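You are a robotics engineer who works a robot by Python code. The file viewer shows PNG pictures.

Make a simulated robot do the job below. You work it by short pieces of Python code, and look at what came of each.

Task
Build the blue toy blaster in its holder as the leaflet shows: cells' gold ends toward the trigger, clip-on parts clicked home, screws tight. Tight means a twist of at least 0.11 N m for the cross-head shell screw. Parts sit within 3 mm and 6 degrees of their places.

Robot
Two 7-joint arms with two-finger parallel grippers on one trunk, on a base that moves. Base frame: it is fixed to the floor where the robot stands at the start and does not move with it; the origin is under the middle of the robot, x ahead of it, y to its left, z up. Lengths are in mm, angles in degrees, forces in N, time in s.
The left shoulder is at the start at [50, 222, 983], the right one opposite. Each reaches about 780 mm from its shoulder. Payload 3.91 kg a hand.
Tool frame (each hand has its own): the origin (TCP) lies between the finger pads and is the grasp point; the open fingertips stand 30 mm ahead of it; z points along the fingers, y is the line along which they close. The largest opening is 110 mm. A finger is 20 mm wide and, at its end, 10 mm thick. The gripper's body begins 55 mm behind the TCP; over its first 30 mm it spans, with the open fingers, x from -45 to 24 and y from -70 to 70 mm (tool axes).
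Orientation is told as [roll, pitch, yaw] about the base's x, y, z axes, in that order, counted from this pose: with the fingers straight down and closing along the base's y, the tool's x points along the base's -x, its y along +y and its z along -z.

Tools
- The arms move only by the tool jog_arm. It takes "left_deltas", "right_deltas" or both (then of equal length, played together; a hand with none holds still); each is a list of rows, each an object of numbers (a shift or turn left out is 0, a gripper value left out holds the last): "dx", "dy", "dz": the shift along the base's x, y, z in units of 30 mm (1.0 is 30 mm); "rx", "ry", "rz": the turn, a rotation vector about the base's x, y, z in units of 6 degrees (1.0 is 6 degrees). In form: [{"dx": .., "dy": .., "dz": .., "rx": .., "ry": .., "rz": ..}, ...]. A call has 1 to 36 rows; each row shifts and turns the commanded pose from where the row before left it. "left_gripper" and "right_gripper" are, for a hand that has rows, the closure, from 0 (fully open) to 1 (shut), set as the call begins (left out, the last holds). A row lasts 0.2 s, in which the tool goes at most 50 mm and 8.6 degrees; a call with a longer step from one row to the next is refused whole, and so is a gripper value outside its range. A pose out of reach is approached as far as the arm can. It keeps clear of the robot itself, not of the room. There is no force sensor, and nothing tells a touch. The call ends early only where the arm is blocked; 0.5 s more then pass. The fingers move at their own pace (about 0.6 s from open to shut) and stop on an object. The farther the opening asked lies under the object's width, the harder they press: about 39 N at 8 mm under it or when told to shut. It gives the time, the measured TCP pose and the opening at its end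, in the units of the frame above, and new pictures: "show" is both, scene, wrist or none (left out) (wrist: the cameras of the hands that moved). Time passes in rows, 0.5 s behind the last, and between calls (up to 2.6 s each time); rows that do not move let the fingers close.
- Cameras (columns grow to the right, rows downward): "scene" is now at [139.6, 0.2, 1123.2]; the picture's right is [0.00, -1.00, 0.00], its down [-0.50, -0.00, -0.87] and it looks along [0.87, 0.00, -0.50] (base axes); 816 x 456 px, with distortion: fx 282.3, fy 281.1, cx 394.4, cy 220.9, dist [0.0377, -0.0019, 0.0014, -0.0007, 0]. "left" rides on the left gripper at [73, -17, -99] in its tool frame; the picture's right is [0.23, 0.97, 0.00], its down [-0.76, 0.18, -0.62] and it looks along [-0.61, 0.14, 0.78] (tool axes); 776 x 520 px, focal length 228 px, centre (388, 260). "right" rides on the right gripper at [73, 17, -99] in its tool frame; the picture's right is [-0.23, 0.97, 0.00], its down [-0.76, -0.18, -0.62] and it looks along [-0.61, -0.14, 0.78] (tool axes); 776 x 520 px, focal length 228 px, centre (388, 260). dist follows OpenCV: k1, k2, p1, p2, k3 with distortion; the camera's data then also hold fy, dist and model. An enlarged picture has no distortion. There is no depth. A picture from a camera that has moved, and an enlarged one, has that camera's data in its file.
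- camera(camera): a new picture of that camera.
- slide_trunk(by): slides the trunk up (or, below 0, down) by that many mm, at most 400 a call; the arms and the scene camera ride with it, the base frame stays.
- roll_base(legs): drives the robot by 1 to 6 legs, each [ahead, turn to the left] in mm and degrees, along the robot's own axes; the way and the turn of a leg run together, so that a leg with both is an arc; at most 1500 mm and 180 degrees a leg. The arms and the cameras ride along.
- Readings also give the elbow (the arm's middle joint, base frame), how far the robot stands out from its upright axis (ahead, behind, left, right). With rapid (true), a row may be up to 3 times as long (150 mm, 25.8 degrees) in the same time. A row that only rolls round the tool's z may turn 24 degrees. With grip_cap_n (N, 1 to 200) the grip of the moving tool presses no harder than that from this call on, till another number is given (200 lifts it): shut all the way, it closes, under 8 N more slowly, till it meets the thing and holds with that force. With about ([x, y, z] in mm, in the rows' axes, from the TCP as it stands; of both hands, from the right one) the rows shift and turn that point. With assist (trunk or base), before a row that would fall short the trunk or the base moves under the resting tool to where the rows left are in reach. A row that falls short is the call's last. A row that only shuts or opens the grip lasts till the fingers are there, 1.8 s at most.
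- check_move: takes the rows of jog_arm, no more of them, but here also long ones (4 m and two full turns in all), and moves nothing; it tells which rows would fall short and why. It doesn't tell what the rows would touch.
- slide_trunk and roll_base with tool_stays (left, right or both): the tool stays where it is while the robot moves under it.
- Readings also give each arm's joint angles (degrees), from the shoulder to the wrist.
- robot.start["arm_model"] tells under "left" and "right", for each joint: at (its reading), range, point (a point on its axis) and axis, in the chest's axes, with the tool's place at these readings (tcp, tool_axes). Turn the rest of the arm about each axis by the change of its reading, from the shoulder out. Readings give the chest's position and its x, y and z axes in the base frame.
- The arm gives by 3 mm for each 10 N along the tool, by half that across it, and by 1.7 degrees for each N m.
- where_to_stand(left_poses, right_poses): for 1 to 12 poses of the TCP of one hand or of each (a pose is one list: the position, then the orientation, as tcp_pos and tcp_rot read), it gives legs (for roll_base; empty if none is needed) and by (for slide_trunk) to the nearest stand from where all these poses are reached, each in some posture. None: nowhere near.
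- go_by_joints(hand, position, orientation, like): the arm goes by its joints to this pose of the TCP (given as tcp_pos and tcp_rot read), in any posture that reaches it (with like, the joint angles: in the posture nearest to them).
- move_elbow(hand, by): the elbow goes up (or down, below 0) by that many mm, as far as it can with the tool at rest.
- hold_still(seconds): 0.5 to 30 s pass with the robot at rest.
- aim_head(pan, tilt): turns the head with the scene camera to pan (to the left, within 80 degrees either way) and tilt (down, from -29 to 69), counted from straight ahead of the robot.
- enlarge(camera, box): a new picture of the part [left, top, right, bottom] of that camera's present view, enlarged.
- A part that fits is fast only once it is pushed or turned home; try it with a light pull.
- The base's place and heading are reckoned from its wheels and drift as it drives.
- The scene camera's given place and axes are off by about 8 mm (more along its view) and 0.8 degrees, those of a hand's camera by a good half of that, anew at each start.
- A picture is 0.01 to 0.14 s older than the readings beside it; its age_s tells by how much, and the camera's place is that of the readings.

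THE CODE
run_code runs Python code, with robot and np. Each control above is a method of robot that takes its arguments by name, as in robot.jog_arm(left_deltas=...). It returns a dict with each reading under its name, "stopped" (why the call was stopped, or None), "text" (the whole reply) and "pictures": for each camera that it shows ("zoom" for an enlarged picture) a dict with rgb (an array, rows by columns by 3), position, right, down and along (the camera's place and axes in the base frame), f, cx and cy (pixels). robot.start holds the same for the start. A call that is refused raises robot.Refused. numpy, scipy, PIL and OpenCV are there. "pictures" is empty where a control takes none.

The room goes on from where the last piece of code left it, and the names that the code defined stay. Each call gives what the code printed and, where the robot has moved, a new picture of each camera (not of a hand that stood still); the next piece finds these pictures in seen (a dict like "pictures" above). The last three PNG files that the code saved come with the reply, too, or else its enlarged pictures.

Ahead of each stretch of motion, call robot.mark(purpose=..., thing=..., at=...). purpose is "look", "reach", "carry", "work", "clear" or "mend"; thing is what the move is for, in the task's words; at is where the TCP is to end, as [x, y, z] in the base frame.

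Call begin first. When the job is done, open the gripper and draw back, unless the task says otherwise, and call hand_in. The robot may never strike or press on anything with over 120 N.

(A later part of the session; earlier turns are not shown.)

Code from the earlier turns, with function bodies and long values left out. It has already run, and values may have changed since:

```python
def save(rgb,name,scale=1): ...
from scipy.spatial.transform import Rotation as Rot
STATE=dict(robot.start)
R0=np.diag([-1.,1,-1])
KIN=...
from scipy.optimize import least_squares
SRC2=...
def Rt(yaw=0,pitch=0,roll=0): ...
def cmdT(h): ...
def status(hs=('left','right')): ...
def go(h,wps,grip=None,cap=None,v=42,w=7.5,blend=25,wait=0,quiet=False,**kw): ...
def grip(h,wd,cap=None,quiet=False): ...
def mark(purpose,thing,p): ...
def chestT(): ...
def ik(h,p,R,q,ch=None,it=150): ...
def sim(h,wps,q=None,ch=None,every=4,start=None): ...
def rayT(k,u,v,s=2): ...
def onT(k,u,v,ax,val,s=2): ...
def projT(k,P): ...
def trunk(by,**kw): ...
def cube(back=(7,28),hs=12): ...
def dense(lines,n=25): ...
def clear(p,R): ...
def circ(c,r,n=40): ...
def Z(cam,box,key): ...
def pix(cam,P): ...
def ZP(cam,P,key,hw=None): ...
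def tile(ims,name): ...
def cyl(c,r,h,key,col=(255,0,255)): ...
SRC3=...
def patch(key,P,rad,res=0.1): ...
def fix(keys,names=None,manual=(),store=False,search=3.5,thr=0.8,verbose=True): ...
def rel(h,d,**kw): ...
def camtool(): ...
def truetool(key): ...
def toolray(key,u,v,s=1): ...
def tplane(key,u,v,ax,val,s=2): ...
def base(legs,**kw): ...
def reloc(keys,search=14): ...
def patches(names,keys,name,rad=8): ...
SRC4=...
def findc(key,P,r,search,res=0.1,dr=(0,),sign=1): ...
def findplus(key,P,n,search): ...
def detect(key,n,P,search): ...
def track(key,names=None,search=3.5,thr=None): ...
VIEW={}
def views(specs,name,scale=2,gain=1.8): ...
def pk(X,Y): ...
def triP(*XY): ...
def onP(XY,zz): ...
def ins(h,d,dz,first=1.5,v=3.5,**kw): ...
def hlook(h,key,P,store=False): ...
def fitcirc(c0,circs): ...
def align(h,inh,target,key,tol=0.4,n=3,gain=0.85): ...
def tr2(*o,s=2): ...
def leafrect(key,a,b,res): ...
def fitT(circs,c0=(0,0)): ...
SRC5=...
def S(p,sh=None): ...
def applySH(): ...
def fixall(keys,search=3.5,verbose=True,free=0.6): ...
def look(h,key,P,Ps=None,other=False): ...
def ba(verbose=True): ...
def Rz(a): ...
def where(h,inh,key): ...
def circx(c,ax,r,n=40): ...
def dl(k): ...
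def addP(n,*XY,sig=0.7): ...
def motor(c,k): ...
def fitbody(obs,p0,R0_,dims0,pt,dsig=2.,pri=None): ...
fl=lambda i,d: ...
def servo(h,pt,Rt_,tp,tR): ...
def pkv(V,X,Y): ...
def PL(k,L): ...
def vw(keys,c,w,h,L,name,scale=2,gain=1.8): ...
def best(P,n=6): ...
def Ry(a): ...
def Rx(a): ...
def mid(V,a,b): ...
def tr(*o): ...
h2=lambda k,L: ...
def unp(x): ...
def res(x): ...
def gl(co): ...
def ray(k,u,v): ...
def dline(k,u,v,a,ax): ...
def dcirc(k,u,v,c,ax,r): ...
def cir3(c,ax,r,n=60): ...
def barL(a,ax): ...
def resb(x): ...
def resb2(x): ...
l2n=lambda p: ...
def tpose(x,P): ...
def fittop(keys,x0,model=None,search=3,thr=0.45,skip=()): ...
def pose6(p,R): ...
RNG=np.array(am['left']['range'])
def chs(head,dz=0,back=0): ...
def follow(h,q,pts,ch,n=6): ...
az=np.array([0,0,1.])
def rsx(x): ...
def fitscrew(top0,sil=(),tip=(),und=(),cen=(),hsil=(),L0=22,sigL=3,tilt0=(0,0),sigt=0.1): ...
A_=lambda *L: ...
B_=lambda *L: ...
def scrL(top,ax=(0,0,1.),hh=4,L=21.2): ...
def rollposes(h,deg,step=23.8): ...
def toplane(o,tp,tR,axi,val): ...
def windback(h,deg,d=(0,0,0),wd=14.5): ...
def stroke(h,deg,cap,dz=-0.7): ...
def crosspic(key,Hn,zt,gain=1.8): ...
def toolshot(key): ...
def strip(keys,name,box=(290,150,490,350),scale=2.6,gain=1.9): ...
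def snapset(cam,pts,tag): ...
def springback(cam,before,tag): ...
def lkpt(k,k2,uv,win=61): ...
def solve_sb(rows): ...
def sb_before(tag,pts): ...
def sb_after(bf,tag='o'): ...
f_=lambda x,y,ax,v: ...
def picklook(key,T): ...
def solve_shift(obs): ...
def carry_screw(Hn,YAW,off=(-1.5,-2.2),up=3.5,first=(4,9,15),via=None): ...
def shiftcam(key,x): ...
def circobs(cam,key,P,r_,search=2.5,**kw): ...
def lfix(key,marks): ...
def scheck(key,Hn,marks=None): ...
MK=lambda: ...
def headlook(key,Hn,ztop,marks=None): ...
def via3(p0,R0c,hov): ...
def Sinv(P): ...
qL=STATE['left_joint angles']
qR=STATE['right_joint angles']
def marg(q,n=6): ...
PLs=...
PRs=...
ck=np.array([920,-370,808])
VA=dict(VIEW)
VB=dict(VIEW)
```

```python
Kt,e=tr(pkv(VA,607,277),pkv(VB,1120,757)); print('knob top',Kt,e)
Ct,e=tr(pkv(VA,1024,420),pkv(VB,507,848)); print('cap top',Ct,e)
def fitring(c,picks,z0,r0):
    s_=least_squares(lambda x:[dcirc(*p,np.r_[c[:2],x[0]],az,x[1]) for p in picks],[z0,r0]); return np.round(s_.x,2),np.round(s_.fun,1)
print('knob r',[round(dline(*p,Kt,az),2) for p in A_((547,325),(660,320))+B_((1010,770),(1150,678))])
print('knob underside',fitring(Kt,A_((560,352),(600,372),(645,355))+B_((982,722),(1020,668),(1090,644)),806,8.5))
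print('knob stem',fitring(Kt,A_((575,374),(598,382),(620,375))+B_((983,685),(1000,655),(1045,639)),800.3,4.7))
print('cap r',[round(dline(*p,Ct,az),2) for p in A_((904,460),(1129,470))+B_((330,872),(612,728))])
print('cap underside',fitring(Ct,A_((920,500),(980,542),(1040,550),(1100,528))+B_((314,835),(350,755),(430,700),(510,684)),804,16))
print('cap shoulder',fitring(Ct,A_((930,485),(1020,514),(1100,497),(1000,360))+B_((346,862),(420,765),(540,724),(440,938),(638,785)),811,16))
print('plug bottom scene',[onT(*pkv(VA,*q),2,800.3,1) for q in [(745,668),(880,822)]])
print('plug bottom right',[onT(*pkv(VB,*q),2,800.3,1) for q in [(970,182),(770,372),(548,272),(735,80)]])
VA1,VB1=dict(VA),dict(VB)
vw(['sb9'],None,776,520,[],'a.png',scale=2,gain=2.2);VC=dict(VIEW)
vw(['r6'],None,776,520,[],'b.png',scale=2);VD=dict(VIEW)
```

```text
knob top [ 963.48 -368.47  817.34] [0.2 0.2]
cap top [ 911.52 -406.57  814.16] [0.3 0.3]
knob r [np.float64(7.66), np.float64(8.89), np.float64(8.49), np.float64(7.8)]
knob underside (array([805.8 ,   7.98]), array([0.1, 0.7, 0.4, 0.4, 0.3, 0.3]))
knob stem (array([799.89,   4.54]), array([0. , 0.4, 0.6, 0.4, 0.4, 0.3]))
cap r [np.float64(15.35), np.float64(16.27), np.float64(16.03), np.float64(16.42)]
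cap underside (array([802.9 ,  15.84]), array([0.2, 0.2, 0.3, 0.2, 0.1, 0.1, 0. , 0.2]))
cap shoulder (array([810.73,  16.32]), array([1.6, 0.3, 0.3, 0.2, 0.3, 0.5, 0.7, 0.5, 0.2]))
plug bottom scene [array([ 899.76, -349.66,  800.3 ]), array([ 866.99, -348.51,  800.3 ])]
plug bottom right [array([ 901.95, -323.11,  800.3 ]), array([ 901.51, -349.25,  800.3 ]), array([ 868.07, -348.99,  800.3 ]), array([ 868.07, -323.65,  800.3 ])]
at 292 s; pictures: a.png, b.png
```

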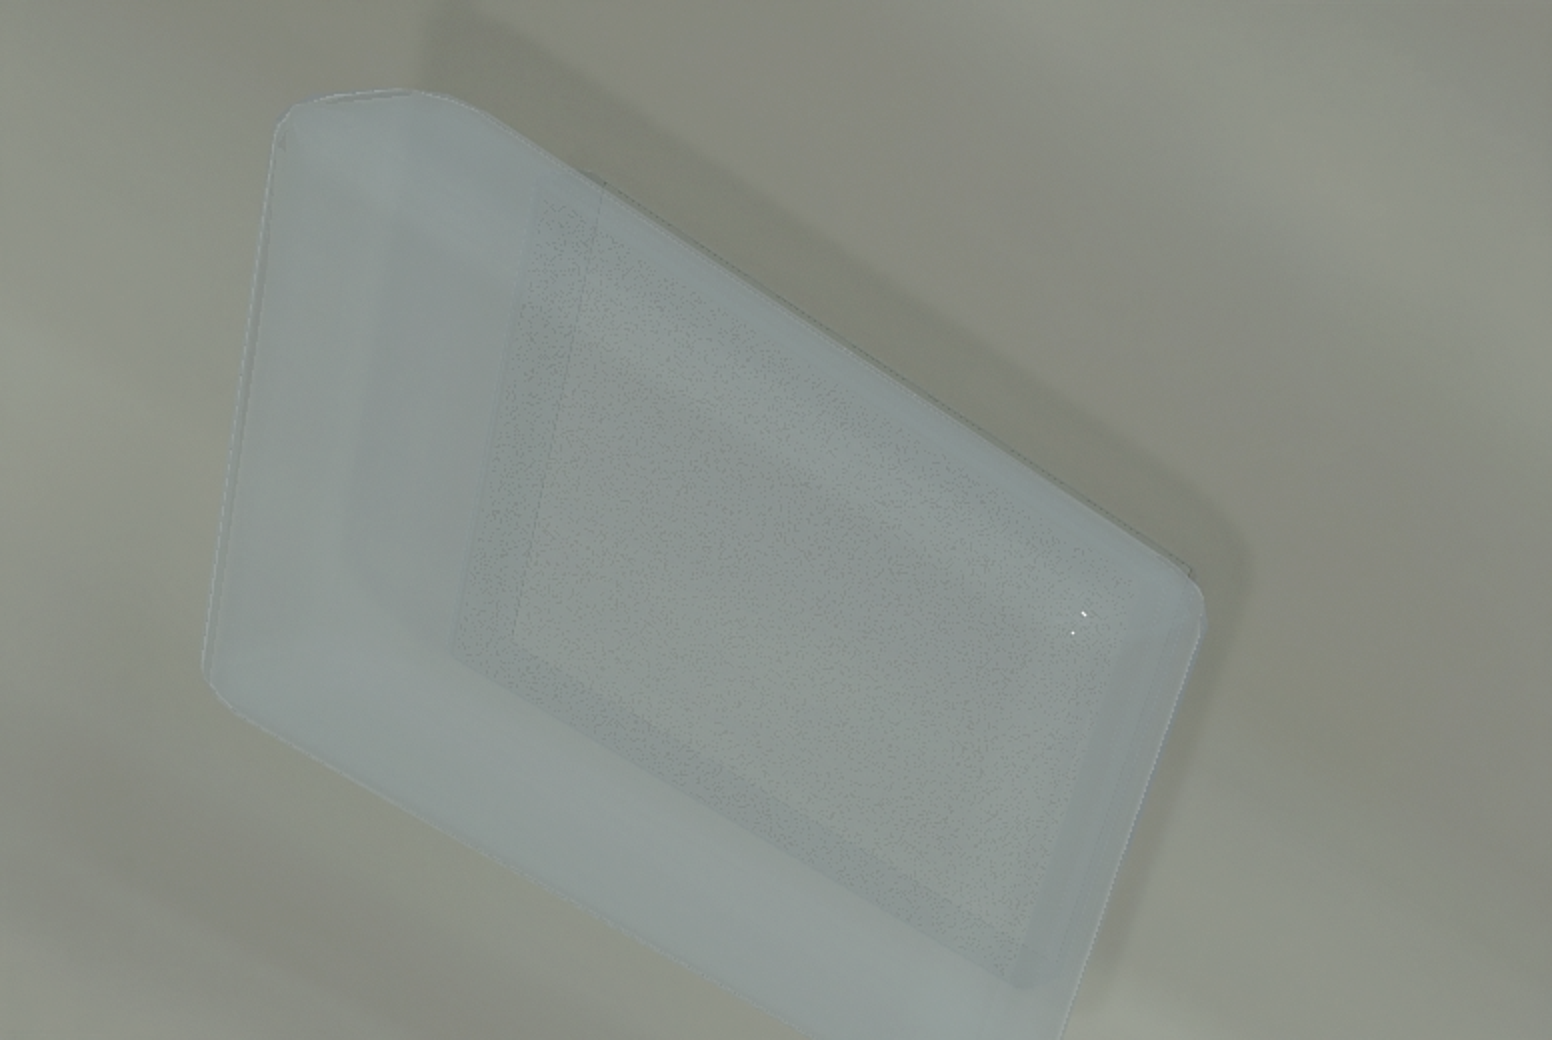

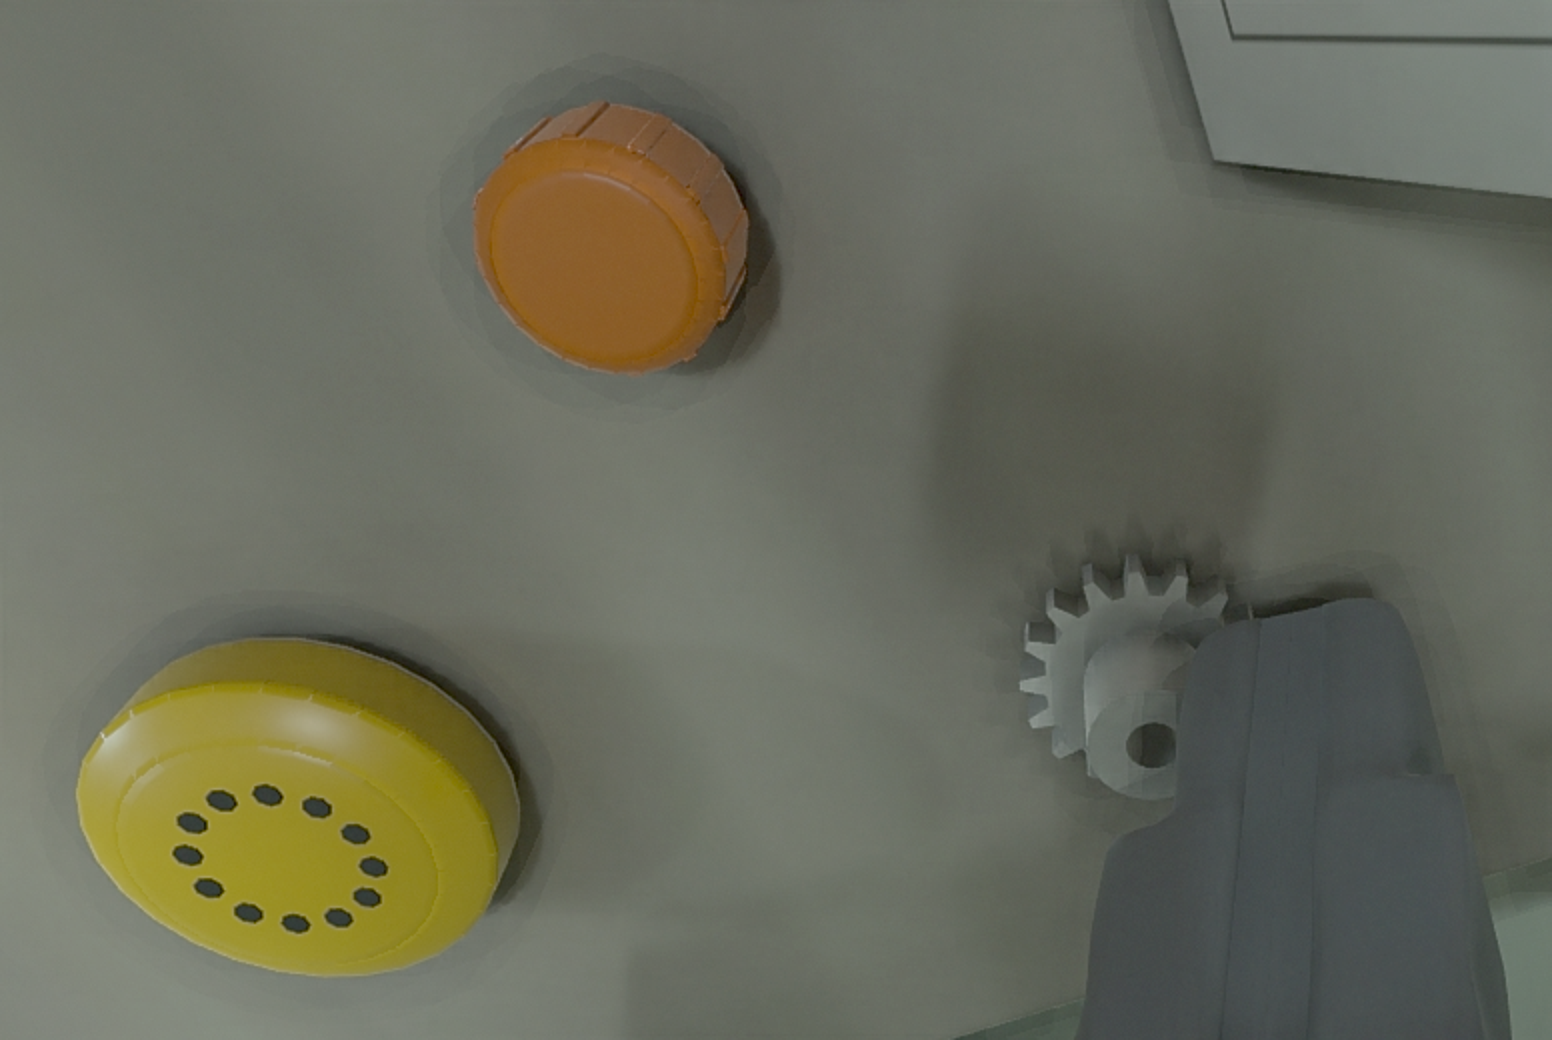

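```python
import inspect
names=[n for n,v in globals().items() if inspect.isfunction(v)]
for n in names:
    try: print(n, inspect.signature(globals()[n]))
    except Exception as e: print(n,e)
status()
```

```text
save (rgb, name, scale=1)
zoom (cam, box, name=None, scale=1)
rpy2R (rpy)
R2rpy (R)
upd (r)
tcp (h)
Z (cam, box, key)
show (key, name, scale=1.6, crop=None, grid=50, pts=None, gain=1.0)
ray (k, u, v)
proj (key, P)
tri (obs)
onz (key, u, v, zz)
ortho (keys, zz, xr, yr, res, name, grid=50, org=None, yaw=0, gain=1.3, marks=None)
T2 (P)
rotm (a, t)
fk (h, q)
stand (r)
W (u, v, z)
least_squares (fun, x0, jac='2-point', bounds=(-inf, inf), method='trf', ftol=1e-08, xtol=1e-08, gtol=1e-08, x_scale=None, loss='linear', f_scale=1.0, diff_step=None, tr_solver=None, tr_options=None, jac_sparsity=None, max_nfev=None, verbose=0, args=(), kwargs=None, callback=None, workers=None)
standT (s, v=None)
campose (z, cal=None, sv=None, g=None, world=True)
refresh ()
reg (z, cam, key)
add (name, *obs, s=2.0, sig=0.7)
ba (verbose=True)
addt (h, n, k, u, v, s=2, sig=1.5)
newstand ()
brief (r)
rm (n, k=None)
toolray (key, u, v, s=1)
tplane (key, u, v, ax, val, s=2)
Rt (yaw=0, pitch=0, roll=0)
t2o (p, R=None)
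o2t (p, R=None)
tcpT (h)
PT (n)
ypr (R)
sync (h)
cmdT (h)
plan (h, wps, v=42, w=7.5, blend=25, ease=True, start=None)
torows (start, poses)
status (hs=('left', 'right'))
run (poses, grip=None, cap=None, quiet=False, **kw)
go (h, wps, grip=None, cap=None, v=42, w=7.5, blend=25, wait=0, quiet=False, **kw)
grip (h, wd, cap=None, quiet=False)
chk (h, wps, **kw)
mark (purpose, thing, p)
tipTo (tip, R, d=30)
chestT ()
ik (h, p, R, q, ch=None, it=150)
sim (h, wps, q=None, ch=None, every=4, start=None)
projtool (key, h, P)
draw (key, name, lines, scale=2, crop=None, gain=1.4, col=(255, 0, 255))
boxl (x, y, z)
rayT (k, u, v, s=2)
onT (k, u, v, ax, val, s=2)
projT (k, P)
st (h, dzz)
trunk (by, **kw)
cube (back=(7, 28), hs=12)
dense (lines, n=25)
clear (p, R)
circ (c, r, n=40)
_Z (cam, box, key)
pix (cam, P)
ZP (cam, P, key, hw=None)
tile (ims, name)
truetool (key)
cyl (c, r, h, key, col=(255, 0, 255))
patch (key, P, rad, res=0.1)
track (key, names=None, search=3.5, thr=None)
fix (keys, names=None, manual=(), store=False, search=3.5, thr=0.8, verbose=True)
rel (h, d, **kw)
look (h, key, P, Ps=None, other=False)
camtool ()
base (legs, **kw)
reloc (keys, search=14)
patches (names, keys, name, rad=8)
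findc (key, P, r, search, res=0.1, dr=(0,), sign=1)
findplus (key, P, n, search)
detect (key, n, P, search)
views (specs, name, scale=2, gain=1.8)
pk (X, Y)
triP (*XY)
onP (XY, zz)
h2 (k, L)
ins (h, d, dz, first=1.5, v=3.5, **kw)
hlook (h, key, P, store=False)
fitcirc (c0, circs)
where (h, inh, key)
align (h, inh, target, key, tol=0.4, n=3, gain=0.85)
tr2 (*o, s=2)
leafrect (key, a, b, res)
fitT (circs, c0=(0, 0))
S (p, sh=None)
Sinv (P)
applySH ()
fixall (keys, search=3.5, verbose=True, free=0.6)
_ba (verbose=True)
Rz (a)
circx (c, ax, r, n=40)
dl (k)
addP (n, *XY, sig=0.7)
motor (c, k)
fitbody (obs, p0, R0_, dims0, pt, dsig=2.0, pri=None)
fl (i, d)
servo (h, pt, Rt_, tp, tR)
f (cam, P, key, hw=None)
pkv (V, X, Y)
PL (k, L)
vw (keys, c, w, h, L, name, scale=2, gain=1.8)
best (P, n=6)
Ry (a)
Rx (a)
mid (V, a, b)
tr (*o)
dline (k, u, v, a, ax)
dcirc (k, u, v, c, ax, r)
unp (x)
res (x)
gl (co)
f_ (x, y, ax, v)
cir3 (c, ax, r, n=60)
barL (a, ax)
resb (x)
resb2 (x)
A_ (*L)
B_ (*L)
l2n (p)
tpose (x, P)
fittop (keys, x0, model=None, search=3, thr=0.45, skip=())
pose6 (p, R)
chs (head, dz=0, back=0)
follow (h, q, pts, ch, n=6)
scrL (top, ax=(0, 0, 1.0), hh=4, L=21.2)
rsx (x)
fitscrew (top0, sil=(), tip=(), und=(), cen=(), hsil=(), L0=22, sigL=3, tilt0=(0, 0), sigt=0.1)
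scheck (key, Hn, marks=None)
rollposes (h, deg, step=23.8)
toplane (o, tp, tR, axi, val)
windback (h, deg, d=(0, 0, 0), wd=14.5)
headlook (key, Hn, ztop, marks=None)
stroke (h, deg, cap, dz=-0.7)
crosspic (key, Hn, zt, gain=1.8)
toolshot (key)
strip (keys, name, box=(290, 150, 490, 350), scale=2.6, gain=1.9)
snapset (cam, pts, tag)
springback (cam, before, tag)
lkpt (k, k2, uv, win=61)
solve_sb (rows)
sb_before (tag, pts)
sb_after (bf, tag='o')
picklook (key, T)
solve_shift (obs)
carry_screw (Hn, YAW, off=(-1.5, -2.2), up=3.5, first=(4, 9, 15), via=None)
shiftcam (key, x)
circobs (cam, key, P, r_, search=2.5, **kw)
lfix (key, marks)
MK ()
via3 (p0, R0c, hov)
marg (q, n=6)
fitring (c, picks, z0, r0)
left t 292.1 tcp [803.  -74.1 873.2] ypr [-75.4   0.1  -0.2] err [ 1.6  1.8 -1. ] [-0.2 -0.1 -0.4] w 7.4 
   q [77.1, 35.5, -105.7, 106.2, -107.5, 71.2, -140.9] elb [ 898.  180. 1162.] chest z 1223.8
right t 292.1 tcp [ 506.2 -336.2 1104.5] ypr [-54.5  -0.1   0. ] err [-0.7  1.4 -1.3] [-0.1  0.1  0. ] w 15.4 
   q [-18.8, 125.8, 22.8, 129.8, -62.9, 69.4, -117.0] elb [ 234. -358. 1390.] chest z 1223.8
at 292 s; pictures: none, as the robot has not moved
```

```python
r=robot.camera(camera='scene')
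save(r['pictures']['scene']['rgb'],'sc.png',scale=2)
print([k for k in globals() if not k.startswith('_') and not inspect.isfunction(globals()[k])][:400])
import os
print(os.getcwd(), len(os.listdir('.')))
print([f for f in os.listdir('.') if 'leaf' in f.lower() or f.startswith('l')])
```

```text
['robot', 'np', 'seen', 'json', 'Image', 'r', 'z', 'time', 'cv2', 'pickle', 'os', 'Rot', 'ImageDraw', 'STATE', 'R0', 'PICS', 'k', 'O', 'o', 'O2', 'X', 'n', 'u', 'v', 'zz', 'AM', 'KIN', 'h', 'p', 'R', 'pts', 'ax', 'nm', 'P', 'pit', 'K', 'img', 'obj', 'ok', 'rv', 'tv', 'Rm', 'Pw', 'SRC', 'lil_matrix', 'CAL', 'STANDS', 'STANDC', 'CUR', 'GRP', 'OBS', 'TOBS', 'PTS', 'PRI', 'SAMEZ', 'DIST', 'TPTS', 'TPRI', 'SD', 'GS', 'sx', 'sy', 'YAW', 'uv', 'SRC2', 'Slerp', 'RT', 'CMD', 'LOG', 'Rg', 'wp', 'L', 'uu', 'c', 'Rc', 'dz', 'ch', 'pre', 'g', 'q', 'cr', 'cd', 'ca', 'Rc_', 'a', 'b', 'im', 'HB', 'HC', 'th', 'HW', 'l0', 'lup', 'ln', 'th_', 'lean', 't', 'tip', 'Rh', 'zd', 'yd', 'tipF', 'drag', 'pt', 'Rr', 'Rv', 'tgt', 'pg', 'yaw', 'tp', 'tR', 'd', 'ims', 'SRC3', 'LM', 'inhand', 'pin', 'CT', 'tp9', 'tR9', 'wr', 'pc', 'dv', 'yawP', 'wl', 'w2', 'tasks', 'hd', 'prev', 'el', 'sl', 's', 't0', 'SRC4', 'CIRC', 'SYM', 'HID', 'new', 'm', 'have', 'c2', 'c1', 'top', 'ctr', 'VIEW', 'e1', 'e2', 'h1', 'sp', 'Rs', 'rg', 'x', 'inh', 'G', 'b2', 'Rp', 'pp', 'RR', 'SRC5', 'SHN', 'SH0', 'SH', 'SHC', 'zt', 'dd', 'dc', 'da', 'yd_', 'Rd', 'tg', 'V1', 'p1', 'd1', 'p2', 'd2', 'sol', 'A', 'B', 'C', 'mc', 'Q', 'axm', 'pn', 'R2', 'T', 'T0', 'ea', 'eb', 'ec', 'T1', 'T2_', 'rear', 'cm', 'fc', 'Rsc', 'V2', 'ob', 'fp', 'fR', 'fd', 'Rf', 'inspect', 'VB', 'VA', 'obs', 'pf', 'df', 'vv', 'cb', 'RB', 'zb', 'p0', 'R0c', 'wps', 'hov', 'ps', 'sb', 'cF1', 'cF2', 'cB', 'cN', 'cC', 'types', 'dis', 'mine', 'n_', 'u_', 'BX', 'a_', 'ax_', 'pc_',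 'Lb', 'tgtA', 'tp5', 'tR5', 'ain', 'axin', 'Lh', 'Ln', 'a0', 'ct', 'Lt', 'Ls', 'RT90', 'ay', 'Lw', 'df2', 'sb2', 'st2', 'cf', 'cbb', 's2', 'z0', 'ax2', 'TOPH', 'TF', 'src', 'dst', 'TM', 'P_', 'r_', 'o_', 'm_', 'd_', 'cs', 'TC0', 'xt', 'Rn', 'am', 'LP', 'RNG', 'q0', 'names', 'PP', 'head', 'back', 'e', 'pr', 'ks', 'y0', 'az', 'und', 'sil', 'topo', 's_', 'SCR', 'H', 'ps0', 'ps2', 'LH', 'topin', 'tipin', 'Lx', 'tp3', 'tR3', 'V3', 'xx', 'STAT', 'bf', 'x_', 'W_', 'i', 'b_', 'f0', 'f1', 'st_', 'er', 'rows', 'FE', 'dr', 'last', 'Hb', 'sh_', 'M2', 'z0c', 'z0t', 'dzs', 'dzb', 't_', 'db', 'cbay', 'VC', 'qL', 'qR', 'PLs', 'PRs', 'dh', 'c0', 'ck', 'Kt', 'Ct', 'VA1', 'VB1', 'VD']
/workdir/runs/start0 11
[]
at 292 s; pictures: sc.png
```

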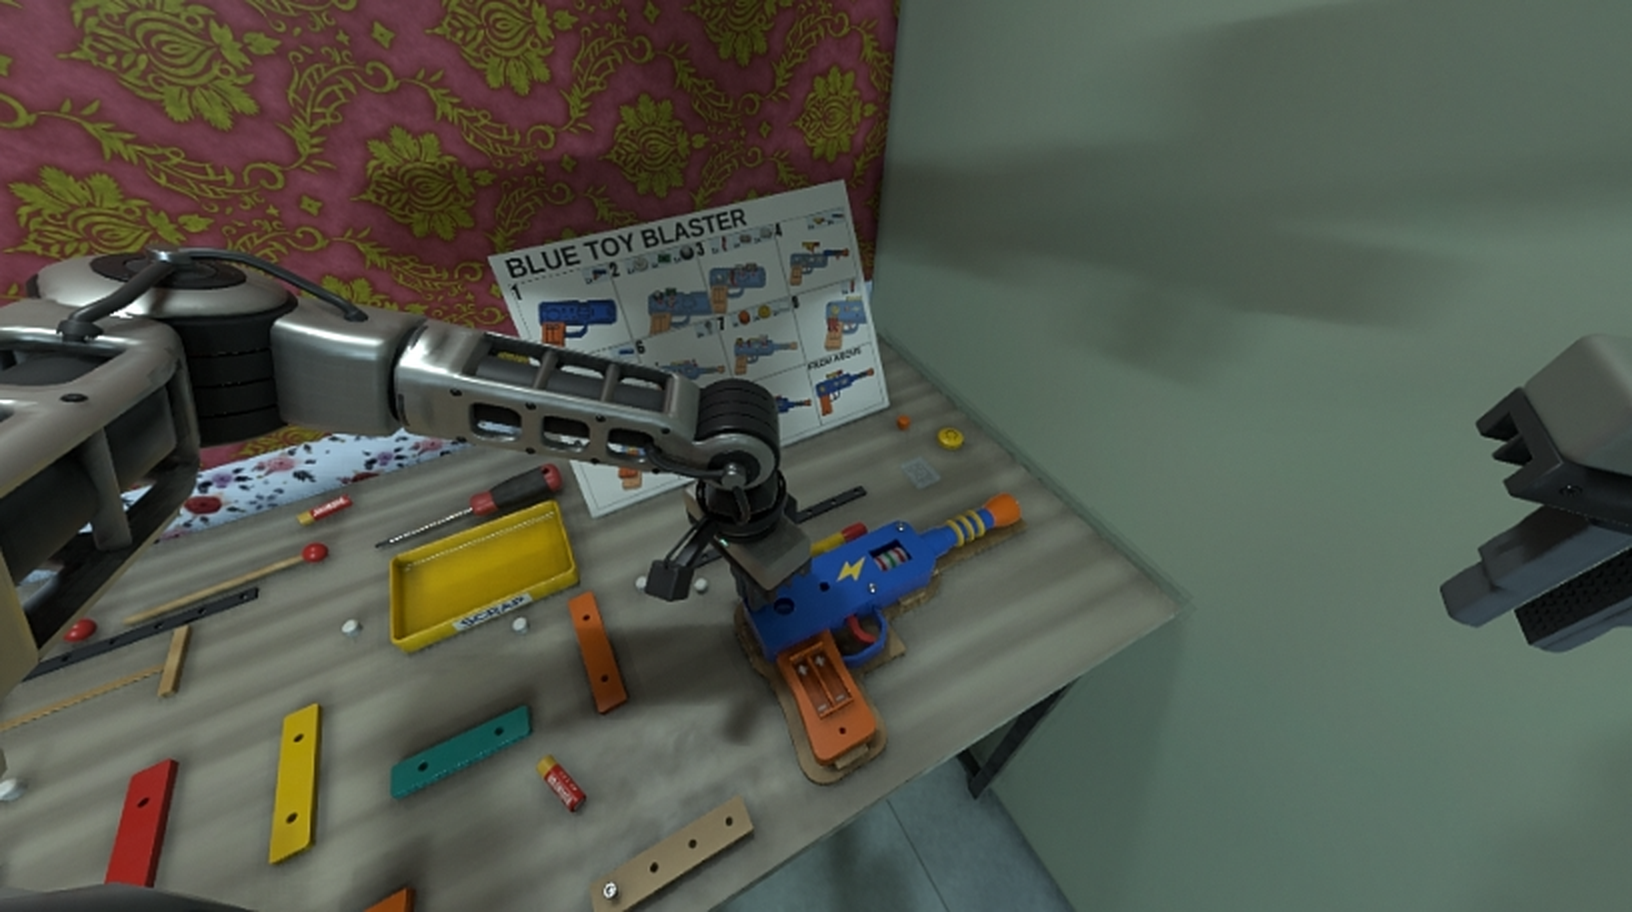

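```python
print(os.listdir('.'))
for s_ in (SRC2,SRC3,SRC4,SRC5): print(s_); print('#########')
robot.enlarge(camera='scene',box=[350,140,450,190])
```

```text
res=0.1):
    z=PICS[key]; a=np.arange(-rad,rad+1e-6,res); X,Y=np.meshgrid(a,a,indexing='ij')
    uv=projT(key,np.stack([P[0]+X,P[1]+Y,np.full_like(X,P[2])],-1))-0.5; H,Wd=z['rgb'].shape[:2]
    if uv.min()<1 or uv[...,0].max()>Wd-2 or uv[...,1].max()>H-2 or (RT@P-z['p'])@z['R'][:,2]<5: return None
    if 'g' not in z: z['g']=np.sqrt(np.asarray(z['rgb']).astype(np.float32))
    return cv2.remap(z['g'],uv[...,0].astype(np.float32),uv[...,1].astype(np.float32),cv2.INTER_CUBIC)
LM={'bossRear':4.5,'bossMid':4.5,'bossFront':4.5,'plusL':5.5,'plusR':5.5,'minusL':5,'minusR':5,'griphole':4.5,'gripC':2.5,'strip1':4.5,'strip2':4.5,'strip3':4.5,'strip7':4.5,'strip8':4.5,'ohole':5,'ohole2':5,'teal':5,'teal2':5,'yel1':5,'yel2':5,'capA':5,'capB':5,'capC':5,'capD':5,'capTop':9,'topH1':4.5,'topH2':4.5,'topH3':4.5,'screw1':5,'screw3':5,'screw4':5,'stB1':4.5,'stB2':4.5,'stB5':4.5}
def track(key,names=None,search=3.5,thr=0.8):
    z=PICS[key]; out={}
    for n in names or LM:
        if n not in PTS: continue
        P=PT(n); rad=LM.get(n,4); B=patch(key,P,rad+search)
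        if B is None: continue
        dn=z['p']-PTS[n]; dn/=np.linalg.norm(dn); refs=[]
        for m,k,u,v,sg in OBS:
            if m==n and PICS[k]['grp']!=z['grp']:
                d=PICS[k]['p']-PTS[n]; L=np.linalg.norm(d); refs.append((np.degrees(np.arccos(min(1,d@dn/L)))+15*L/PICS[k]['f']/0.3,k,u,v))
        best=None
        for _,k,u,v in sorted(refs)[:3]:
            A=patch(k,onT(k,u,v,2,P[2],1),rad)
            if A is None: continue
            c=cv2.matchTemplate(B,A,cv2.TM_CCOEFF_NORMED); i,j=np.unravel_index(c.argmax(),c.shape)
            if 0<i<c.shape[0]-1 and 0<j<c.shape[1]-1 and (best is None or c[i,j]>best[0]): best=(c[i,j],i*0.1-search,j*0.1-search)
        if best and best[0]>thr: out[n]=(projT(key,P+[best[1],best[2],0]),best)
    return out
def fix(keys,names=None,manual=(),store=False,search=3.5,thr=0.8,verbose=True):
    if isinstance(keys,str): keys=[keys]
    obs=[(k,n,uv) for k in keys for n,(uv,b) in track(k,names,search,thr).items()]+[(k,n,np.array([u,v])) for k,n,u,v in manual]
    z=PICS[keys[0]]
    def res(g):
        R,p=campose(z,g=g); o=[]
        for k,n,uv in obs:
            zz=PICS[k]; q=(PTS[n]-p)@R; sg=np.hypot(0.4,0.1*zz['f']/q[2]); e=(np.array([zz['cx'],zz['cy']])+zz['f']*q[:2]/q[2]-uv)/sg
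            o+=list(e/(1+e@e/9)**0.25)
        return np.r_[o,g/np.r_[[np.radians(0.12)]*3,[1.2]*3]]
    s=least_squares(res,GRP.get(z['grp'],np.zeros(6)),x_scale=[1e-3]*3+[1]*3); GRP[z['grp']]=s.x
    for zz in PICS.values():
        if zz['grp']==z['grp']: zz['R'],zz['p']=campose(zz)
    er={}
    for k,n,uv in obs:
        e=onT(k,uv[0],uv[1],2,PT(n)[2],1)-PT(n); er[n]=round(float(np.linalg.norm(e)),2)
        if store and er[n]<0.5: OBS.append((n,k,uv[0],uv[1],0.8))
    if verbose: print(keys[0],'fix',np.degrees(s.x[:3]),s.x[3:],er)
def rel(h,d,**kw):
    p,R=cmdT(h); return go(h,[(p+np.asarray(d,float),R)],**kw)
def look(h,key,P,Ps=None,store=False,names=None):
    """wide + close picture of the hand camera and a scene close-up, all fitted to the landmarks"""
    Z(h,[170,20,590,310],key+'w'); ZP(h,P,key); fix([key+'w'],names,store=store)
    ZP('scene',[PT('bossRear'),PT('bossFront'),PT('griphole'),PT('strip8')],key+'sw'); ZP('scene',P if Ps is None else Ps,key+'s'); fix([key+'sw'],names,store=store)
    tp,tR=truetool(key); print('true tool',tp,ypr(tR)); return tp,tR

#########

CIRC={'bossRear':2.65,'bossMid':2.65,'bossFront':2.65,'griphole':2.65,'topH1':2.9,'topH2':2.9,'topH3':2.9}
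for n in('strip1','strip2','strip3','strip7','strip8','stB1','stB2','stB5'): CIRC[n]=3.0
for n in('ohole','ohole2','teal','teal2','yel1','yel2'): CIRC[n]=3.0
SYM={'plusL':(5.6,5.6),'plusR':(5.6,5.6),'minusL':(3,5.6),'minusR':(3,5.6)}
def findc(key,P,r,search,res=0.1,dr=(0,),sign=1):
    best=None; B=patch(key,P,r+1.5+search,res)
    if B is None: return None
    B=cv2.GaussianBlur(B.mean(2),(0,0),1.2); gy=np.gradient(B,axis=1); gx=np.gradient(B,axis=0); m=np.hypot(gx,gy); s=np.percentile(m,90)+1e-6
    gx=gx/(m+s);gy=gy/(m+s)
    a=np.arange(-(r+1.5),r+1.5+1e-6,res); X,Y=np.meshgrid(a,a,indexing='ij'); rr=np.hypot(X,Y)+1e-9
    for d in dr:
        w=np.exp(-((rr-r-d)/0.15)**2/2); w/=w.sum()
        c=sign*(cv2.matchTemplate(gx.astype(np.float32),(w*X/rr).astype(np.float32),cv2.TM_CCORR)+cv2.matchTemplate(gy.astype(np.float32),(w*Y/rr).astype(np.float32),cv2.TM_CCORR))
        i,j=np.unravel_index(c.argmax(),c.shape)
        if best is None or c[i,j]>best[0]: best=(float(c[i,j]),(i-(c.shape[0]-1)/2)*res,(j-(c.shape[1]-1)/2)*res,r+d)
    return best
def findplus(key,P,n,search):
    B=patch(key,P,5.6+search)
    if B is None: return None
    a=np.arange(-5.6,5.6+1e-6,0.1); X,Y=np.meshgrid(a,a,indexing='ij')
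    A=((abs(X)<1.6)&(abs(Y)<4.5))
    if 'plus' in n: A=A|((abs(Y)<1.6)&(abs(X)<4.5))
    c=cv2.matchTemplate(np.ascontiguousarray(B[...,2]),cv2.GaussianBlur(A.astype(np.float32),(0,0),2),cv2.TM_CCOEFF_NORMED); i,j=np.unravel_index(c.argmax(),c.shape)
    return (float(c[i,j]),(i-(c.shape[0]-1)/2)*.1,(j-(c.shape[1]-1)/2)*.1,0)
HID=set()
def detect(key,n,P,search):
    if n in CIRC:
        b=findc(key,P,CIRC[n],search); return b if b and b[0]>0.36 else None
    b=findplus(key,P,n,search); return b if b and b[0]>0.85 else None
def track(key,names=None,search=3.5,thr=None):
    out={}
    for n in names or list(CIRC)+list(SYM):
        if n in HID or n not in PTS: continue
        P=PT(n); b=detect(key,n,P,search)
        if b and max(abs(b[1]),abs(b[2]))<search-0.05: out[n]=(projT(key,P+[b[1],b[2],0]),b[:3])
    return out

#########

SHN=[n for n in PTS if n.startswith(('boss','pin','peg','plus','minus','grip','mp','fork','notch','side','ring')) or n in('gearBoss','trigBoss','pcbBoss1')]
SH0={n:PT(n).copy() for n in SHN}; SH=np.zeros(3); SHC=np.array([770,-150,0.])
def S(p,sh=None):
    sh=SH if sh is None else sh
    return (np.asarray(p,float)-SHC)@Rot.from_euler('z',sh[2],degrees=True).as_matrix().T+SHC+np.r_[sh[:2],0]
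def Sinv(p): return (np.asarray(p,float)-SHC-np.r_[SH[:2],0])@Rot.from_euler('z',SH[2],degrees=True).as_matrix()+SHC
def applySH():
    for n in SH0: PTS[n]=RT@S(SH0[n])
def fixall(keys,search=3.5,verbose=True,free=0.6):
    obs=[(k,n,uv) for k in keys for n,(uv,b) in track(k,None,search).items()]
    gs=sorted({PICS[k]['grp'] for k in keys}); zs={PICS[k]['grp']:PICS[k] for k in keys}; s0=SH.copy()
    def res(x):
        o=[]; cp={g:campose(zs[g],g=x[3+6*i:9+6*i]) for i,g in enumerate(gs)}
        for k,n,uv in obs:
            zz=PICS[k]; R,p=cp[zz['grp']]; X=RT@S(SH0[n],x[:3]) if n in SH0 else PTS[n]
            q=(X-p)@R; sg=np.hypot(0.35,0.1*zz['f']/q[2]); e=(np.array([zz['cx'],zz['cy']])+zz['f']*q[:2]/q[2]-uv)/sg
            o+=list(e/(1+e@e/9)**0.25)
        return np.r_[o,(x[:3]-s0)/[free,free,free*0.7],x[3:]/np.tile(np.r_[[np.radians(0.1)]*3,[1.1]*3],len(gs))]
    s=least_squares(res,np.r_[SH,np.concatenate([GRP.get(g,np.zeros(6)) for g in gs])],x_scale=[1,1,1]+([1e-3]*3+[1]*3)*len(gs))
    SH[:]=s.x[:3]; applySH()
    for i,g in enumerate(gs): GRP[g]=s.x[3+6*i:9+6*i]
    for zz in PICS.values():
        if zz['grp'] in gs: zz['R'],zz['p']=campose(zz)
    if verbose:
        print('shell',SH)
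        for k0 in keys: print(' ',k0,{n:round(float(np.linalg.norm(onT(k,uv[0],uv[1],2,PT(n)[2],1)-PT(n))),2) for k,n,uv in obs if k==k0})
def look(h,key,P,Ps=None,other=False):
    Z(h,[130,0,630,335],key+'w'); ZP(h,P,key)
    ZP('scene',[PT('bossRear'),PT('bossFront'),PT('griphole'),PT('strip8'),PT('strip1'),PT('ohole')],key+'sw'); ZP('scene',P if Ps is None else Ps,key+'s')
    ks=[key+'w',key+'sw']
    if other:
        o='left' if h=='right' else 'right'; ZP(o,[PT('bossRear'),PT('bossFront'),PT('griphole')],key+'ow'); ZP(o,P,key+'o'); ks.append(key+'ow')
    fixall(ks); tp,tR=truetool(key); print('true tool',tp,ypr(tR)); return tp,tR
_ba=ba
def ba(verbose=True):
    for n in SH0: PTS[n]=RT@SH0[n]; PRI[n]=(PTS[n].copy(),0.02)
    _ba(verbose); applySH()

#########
at 292 s; pictures: 1117_zoom.png
```

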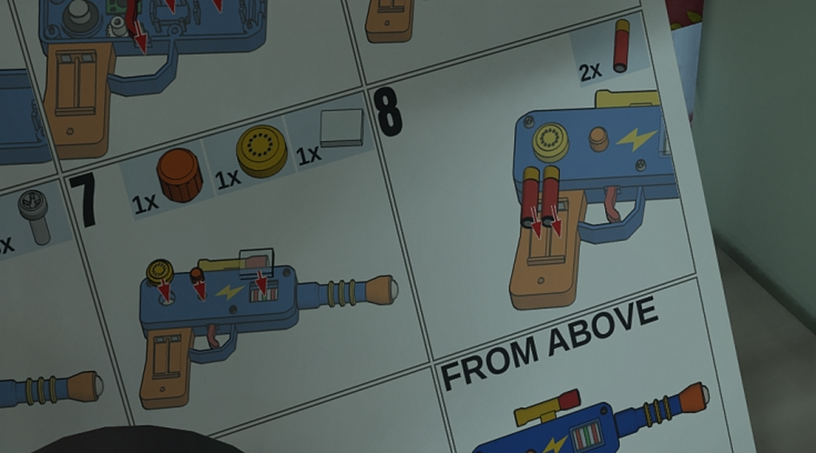

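```python
print(SRC3[:3000])
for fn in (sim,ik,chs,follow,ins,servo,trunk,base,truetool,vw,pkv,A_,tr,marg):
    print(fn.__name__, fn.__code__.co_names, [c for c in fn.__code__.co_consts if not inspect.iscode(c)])
```

```text
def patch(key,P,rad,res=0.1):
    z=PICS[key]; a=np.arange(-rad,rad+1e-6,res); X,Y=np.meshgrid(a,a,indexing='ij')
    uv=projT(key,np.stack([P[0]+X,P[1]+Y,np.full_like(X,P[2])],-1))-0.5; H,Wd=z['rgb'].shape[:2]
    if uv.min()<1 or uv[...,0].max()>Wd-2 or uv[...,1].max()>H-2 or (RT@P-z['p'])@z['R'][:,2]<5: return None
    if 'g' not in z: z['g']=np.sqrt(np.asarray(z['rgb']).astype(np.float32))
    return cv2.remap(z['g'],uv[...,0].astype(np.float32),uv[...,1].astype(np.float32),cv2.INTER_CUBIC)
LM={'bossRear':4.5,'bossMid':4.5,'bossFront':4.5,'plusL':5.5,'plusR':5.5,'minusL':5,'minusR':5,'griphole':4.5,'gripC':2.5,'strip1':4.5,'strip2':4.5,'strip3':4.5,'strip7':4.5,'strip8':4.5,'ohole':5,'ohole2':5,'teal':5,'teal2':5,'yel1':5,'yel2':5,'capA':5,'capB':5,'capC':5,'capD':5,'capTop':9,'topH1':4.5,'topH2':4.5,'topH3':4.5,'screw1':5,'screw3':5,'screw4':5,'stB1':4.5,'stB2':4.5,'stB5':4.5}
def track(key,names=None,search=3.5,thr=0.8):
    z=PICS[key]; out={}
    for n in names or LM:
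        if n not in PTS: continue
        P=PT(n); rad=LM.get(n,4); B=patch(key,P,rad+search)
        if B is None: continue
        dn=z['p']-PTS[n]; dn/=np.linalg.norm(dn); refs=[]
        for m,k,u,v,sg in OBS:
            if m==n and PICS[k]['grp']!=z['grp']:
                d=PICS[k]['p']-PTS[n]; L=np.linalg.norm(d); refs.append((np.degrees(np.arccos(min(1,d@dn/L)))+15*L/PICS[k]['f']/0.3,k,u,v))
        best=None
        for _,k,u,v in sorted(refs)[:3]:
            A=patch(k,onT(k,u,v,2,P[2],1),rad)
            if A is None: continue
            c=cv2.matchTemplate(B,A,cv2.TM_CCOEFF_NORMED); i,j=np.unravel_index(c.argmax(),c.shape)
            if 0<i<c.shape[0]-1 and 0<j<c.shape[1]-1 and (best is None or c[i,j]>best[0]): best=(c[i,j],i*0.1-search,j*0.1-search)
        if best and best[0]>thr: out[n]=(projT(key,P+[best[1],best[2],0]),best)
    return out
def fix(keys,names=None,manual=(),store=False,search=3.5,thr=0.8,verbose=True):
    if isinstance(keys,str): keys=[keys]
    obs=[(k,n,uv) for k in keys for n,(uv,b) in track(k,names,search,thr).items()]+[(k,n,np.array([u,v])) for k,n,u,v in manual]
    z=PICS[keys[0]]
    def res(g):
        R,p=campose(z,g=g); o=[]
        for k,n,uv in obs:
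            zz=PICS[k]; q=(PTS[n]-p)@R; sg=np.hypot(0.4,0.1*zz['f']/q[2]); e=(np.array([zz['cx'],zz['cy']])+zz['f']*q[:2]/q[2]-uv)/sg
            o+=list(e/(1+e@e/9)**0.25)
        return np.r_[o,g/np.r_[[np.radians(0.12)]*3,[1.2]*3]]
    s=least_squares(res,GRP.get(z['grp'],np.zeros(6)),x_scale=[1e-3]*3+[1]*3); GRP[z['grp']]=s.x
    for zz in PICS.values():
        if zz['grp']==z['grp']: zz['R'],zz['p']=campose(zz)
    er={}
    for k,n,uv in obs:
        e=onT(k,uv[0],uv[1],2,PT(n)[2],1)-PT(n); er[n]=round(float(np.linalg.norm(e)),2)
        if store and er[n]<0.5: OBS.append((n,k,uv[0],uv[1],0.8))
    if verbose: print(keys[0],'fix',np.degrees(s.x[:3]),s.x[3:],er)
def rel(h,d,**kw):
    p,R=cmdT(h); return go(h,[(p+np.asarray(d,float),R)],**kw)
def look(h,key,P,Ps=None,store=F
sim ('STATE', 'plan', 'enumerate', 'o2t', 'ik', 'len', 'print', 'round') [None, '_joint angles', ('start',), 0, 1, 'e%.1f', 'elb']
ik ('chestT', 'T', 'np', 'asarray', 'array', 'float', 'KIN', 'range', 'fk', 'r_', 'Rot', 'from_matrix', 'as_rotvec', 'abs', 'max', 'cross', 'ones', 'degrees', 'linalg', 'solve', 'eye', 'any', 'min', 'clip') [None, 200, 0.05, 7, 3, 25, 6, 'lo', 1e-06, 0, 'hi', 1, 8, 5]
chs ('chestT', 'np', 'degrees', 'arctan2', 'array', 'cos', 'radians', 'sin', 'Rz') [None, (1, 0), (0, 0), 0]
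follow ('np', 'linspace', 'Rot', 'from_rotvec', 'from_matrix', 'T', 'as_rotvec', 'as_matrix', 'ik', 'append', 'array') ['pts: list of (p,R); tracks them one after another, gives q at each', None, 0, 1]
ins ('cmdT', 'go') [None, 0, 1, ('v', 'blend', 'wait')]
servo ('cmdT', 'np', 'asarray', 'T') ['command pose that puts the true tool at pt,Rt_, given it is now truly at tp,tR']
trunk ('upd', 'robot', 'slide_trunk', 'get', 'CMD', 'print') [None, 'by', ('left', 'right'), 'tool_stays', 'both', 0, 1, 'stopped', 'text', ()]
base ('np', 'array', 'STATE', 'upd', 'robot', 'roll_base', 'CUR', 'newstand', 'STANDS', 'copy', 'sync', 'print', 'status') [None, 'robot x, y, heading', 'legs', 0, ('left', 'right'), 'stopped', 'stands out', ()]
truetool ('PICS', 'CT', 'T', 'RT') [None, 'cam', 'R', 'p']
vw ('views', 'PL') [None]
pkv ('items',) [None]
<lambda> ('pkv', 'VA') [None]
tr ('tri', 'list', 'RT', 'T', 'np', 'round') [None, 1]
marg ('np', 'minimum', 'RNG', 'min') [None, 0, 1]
at 292 s; pictures: none, as the robot has not moved
```

```python
def RL(az_,lean_): return Rz(az_+180)@Ry(lean_)@R0
def leanT(P,R,ahead=2.0):
    """TCP such that the fingertip's lowest corner is at height P[2] and the vertical through P lies 'ahead' mm ahead of it"""
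    d=R[:,2].copy(); d[2]=0; d/=np.linalg.norm(d)
    sx_=-10 if R[2,0]>0 else 10
    return np.asarray(P,float)-ahead*d-R@np.array([sx_,0,30.])
print(RL(-59,35).round(2))
c_,Rc_=chestT(); print(c_)
q=STATE['left_joint angles']; p0,R0c=cmdT('left')
q=follow('left',q,[(p0,R0c)],chestT())
print(q)
print(RNG, KIN['left']['lo'],KIN['left']['hi'])
```

```text
[[ 0.42 -0.86  0.3 ]
 [-0.7  -0.52 -0.49]
 [ 0.57  0.   -0.82]]
[ 428.89   75.61 1223.8 ]
[(array([  77.08,   34.99, -105.53,  106.1 , -107.34,   71.42, -140.14]), np.float64(0.014950605660828842), array([ 897.98,  178.09, 1161.59]), array([ 801.41,  -75.93, 1064.2 ]))]
[[ -66.  170.]
 [ -23.  147.]
 [-147.  147.]
 [   2.  144.]
 [-164.  164.]
 [-115.  115.]
 [-172.  172.]] [ -66.  -23. -147.    2. -164. -115. -172.] [170. 147. 147. 144. 164. 115. 172.]
at 292 s; pictures: none, as the robot has not moved
```

```python
def simseq(q,seq,ch,n=8,verbose=True):
    out=[]
    for (nm,p,R),(nm0,pa,Ra) in zip(seq[1:],seq[:-1]):
        worst=0; elz=1e9; mm=1e9
        for t in np.linspace(0,1,n+1)[1:]:
            Rr=Rot.from_rotvec(t*Rot.from_matrix(R@Ra.T).as_rotvec()).as_matrix()@Ra
            q,e,el,wr=ik('left',np.asarray(pa)*(1-t)+np.asarray(p)*t,Rr,q,ch); worst=max(worst,e); elz=min(elz,el[2])
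        if verbose: print('%-10s'%nm,q.round(0),'e%.1f'%worst,'elb',el.round(0),'min z %.0f'%elz)
    return q
KN=np.array([963.3,-368.4,806.8]); CP=np.array([911.4,-406.7,804.3]); WN=np.array([884.7,-336.3,804.0])
for cz in (1060,1000):
    print('chest',cz)
    q=STATE['left_joint angles']; p0,R0c=cmdT('left')
    Rk=RL(-59,35); Rcp=RL(-64,35); Rw=RL(-90,18); Rw2=RL(0,18)
    pm=np.array([830,-140,930.]); Rm_=Rt(30)
    q=simseq(q,[('',p0,R0c),('up',p0+[0,0,20],R0c),('mid',pm,Rm_)],chestT())
    for dz in np.linspace(0,cz-1223.8,12): q,e,el,wr=ik('left',pm,Rm_,q,(c_+[0,0,dz],Rc_))
    print(q.round(0),el.round(0))
    ch=(c_+[0,0,cz-1223.8],Rc_); U=np.array([0,0,1.])
    k0=leanT(KN,Rk); k1=leanT([781.8,-138.8,843.4],Rk); c0_=leanT(CP,Rcp); c1_=leanT([781.7,-94.6,843.4],Rcp); w0=leanT(WN,Rw); w1=leanT([781,-216.6,843.2],Rw2)
    q=simseq(q,[('',pm,Rm_),('kh',k0+40*U,Rk),('k',k0,Rk),('kh',k0+70*U,Rk),('kseat',k1,Rk),('ch',c0_+60*U,Rcp),('c',c0_,Rcp),('ch',c0_+70*U,Rcp),('cseat',c1_,Rcp),('wh',w0+60*U,Rw),('w',w0,Rw),('wh',w0+60*U,Rw),('wseat',w1,Rw2)],ch)
```

```text
chest 1060
up         [  79.   36. -104.  108. -105.   73. -140.] e0.0 elb [ 900.  181. 1172.] min z 1163
mid        [  78.   28.  -93.   93. -102.   82.  -44.] e0.0 elb [ 891.  139. 1164.] min z 1164
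[ 93.  28. -83.  96. -86.  98. -43.] [ 896.  138. 1078.]
kh         [  84.    0.  -82.   40. -113.   58.   24.] e0.0 elb [ 826.   13. 1033.] min z 1033
k          [  81.   -1.  -83.   38. -114.   54.   23.] e0.0 elb [ 821.   11. 1013.] min z 1013
kh         [  87.    0.  -81.   41. -112.   61.   23.] e0.0 elb [ 827.   13. 1048.] min z 1018
kseat      [  81.   37.  -88.  132. -132.   83.   76.] e0.0 elb [ 903.  187. 1023.] min z 1023
ch         [  86.   -8.  -82.   34. -111.   59.   20.] e0.0 elb [ 794.  -18. 1044.] min z 1025
c          [  81.  -10.  -83.   30. -113.   52.   19.] e0.0 elb [ 785.  -21. 1015.] min z 1015
ch         [  87.   -8.  -81.   34. -110.   60.   20.] e0.0 elb [ 794.  -18. 1049.] min z 1019
cseat      [  81.   48.  -89.  140. -131.   78.   70.] e0.0 elb [ 904.  243. 1027.] min z 1027
wh         [ 90.  -2. -84.  40. -92.  76.  -9.] e0.0 elb [ 820.    5. 1060.] min z 1032
w          [ 84.  -2. -86.  39. -94.  70. -10.] e0.0 elb [ 817.    5. 1029.] min z 1029
wh         [ 90.  -2. -84.  40. -92.  76.  -9.] e0.0 elb [ 820.    5. 1060.] min z 1033
wseat      [  91.    7.  -92.   89. -105.   97.  120.] e0.0 elb [ 851.   41. 1064.] min z 1060
chest 1000
up         [  79.   36. -104.  108. -105.   73. -140.] e0.0 elb [ 900.  181. 1172.] min z 1163
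mid        [  78.   28.  -93.   93. -102.   82.  -44.] e0.0 elb [ 891.  139. 1164.] min z 1164
[ 99.  27. -80.  92. -81. 104. -43.] [ 891.  132. 1047.]
kh         [  91.    0.  -82.   40. -108.   63.   22.] e0.0 elb [ 827.   12. 1007.] min z 1007
k          [  87.    1.  -84.   41. -110.   59.   24.] e0.0 elb [828.  13. 986.] min z 986
kh         [  94.   -1.  -81.   38. -107.   65.   21.] e0.0 elb [ 823.    9. 1022.] min z 991
kseat      [  92.   37.  -85.  132. -119.   84.   76.] e0.0 elb [ 905.  185. 1010.] min z 1010
ch         [  93.   -9.  -81.   32. -106.   63.   18.] e0.0 elb [ 791.  -20. 1018.] min z 1010
c          [  87.   -8.  -84.   34. -109.   58.   20.] e0.0 elb [795. -17. 987.] min z 987
ch         [  94.   -9.  -81.   31. -105.   64.   17.] e0.0 elb [ 789.  -21. 1023.] min z 991
cseat      [  92.   48.  -84.  140. -116.   81.   69.] e0.0 elb [ 906.  240. 1008.] min z 1008
wh         [ 96.  -3. -82.  37. -89.  81. -11.] e0.0 elb [ 813.    0. 1032.] min z 1011
w          [ 90.  -2. -84.  40. -92.  76.  -9.] e0.0 elb [ 820.    5. 1001.] min z 1001
wh         [ 96.  -3. -82.  37. -89.  81. -11.] e0.0 elb [ 813.    0. 1032.] min z 1005
wseat      [ 99.   7. -91.  88. -97. 100. 118.] e0.0 elb [ 847.   43. 1048.] min z 1032
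at 292 s; pictures: none, as the robot has not moved
```

```python
p0,R0c=cmdT('left')
pm=np.array([830,-140,930.]); Rm_=Rt(20)
mark('clear','rear shell screw',pm)
grip('left',18,quiet=True)
go('left',[(p0+[0,0,22],R0c),(pm,Rm_)],blend=10)
mark('reach','orange knob',leanT(KN,RL(-59,35)))
trunk(-164,tool_stays='both'); status()
```

```text
left t 296.1 tcp [ 831.4 -139.4  929.9] ypr [19.7 -0.   0.1] err [ 1.4  0.6 -0.1] [ 0.1  0.  -0.3] w 18.5 
   q [78.5, 27.8, -94.1, 93.0, -100.7, 81.2, -54.4] elb [ 893.  138. 1165.] chest z 1222.5
left t 299.1 tcp [ 832.7 -140.1  930. ] ypr [19.6 -0.1  0.1] err [ 2.7 -0.1  0. ] [ 0.1  0.1 -0.4] w 18.5 
   q [94.3, 28.3, -84.4, 95.2, -85.4, 97.3, -53.6] elb [ 896.  140. 1083.] chest z 1057.9
right t 299.1 tcp [ 506.9 -337.  1107. ] ypr [-54.5  -0.1   0.1] err [-0.   0.5  1.2] [0. 0. 0.] w 15.4 
   q [-6.3, 131.8, 34.3, 111.3, -42.4, 93.8, -126.5] elb [ 222. -320. 1262.] chest z 1057.9
at 299 s; pictures: scene, left
```

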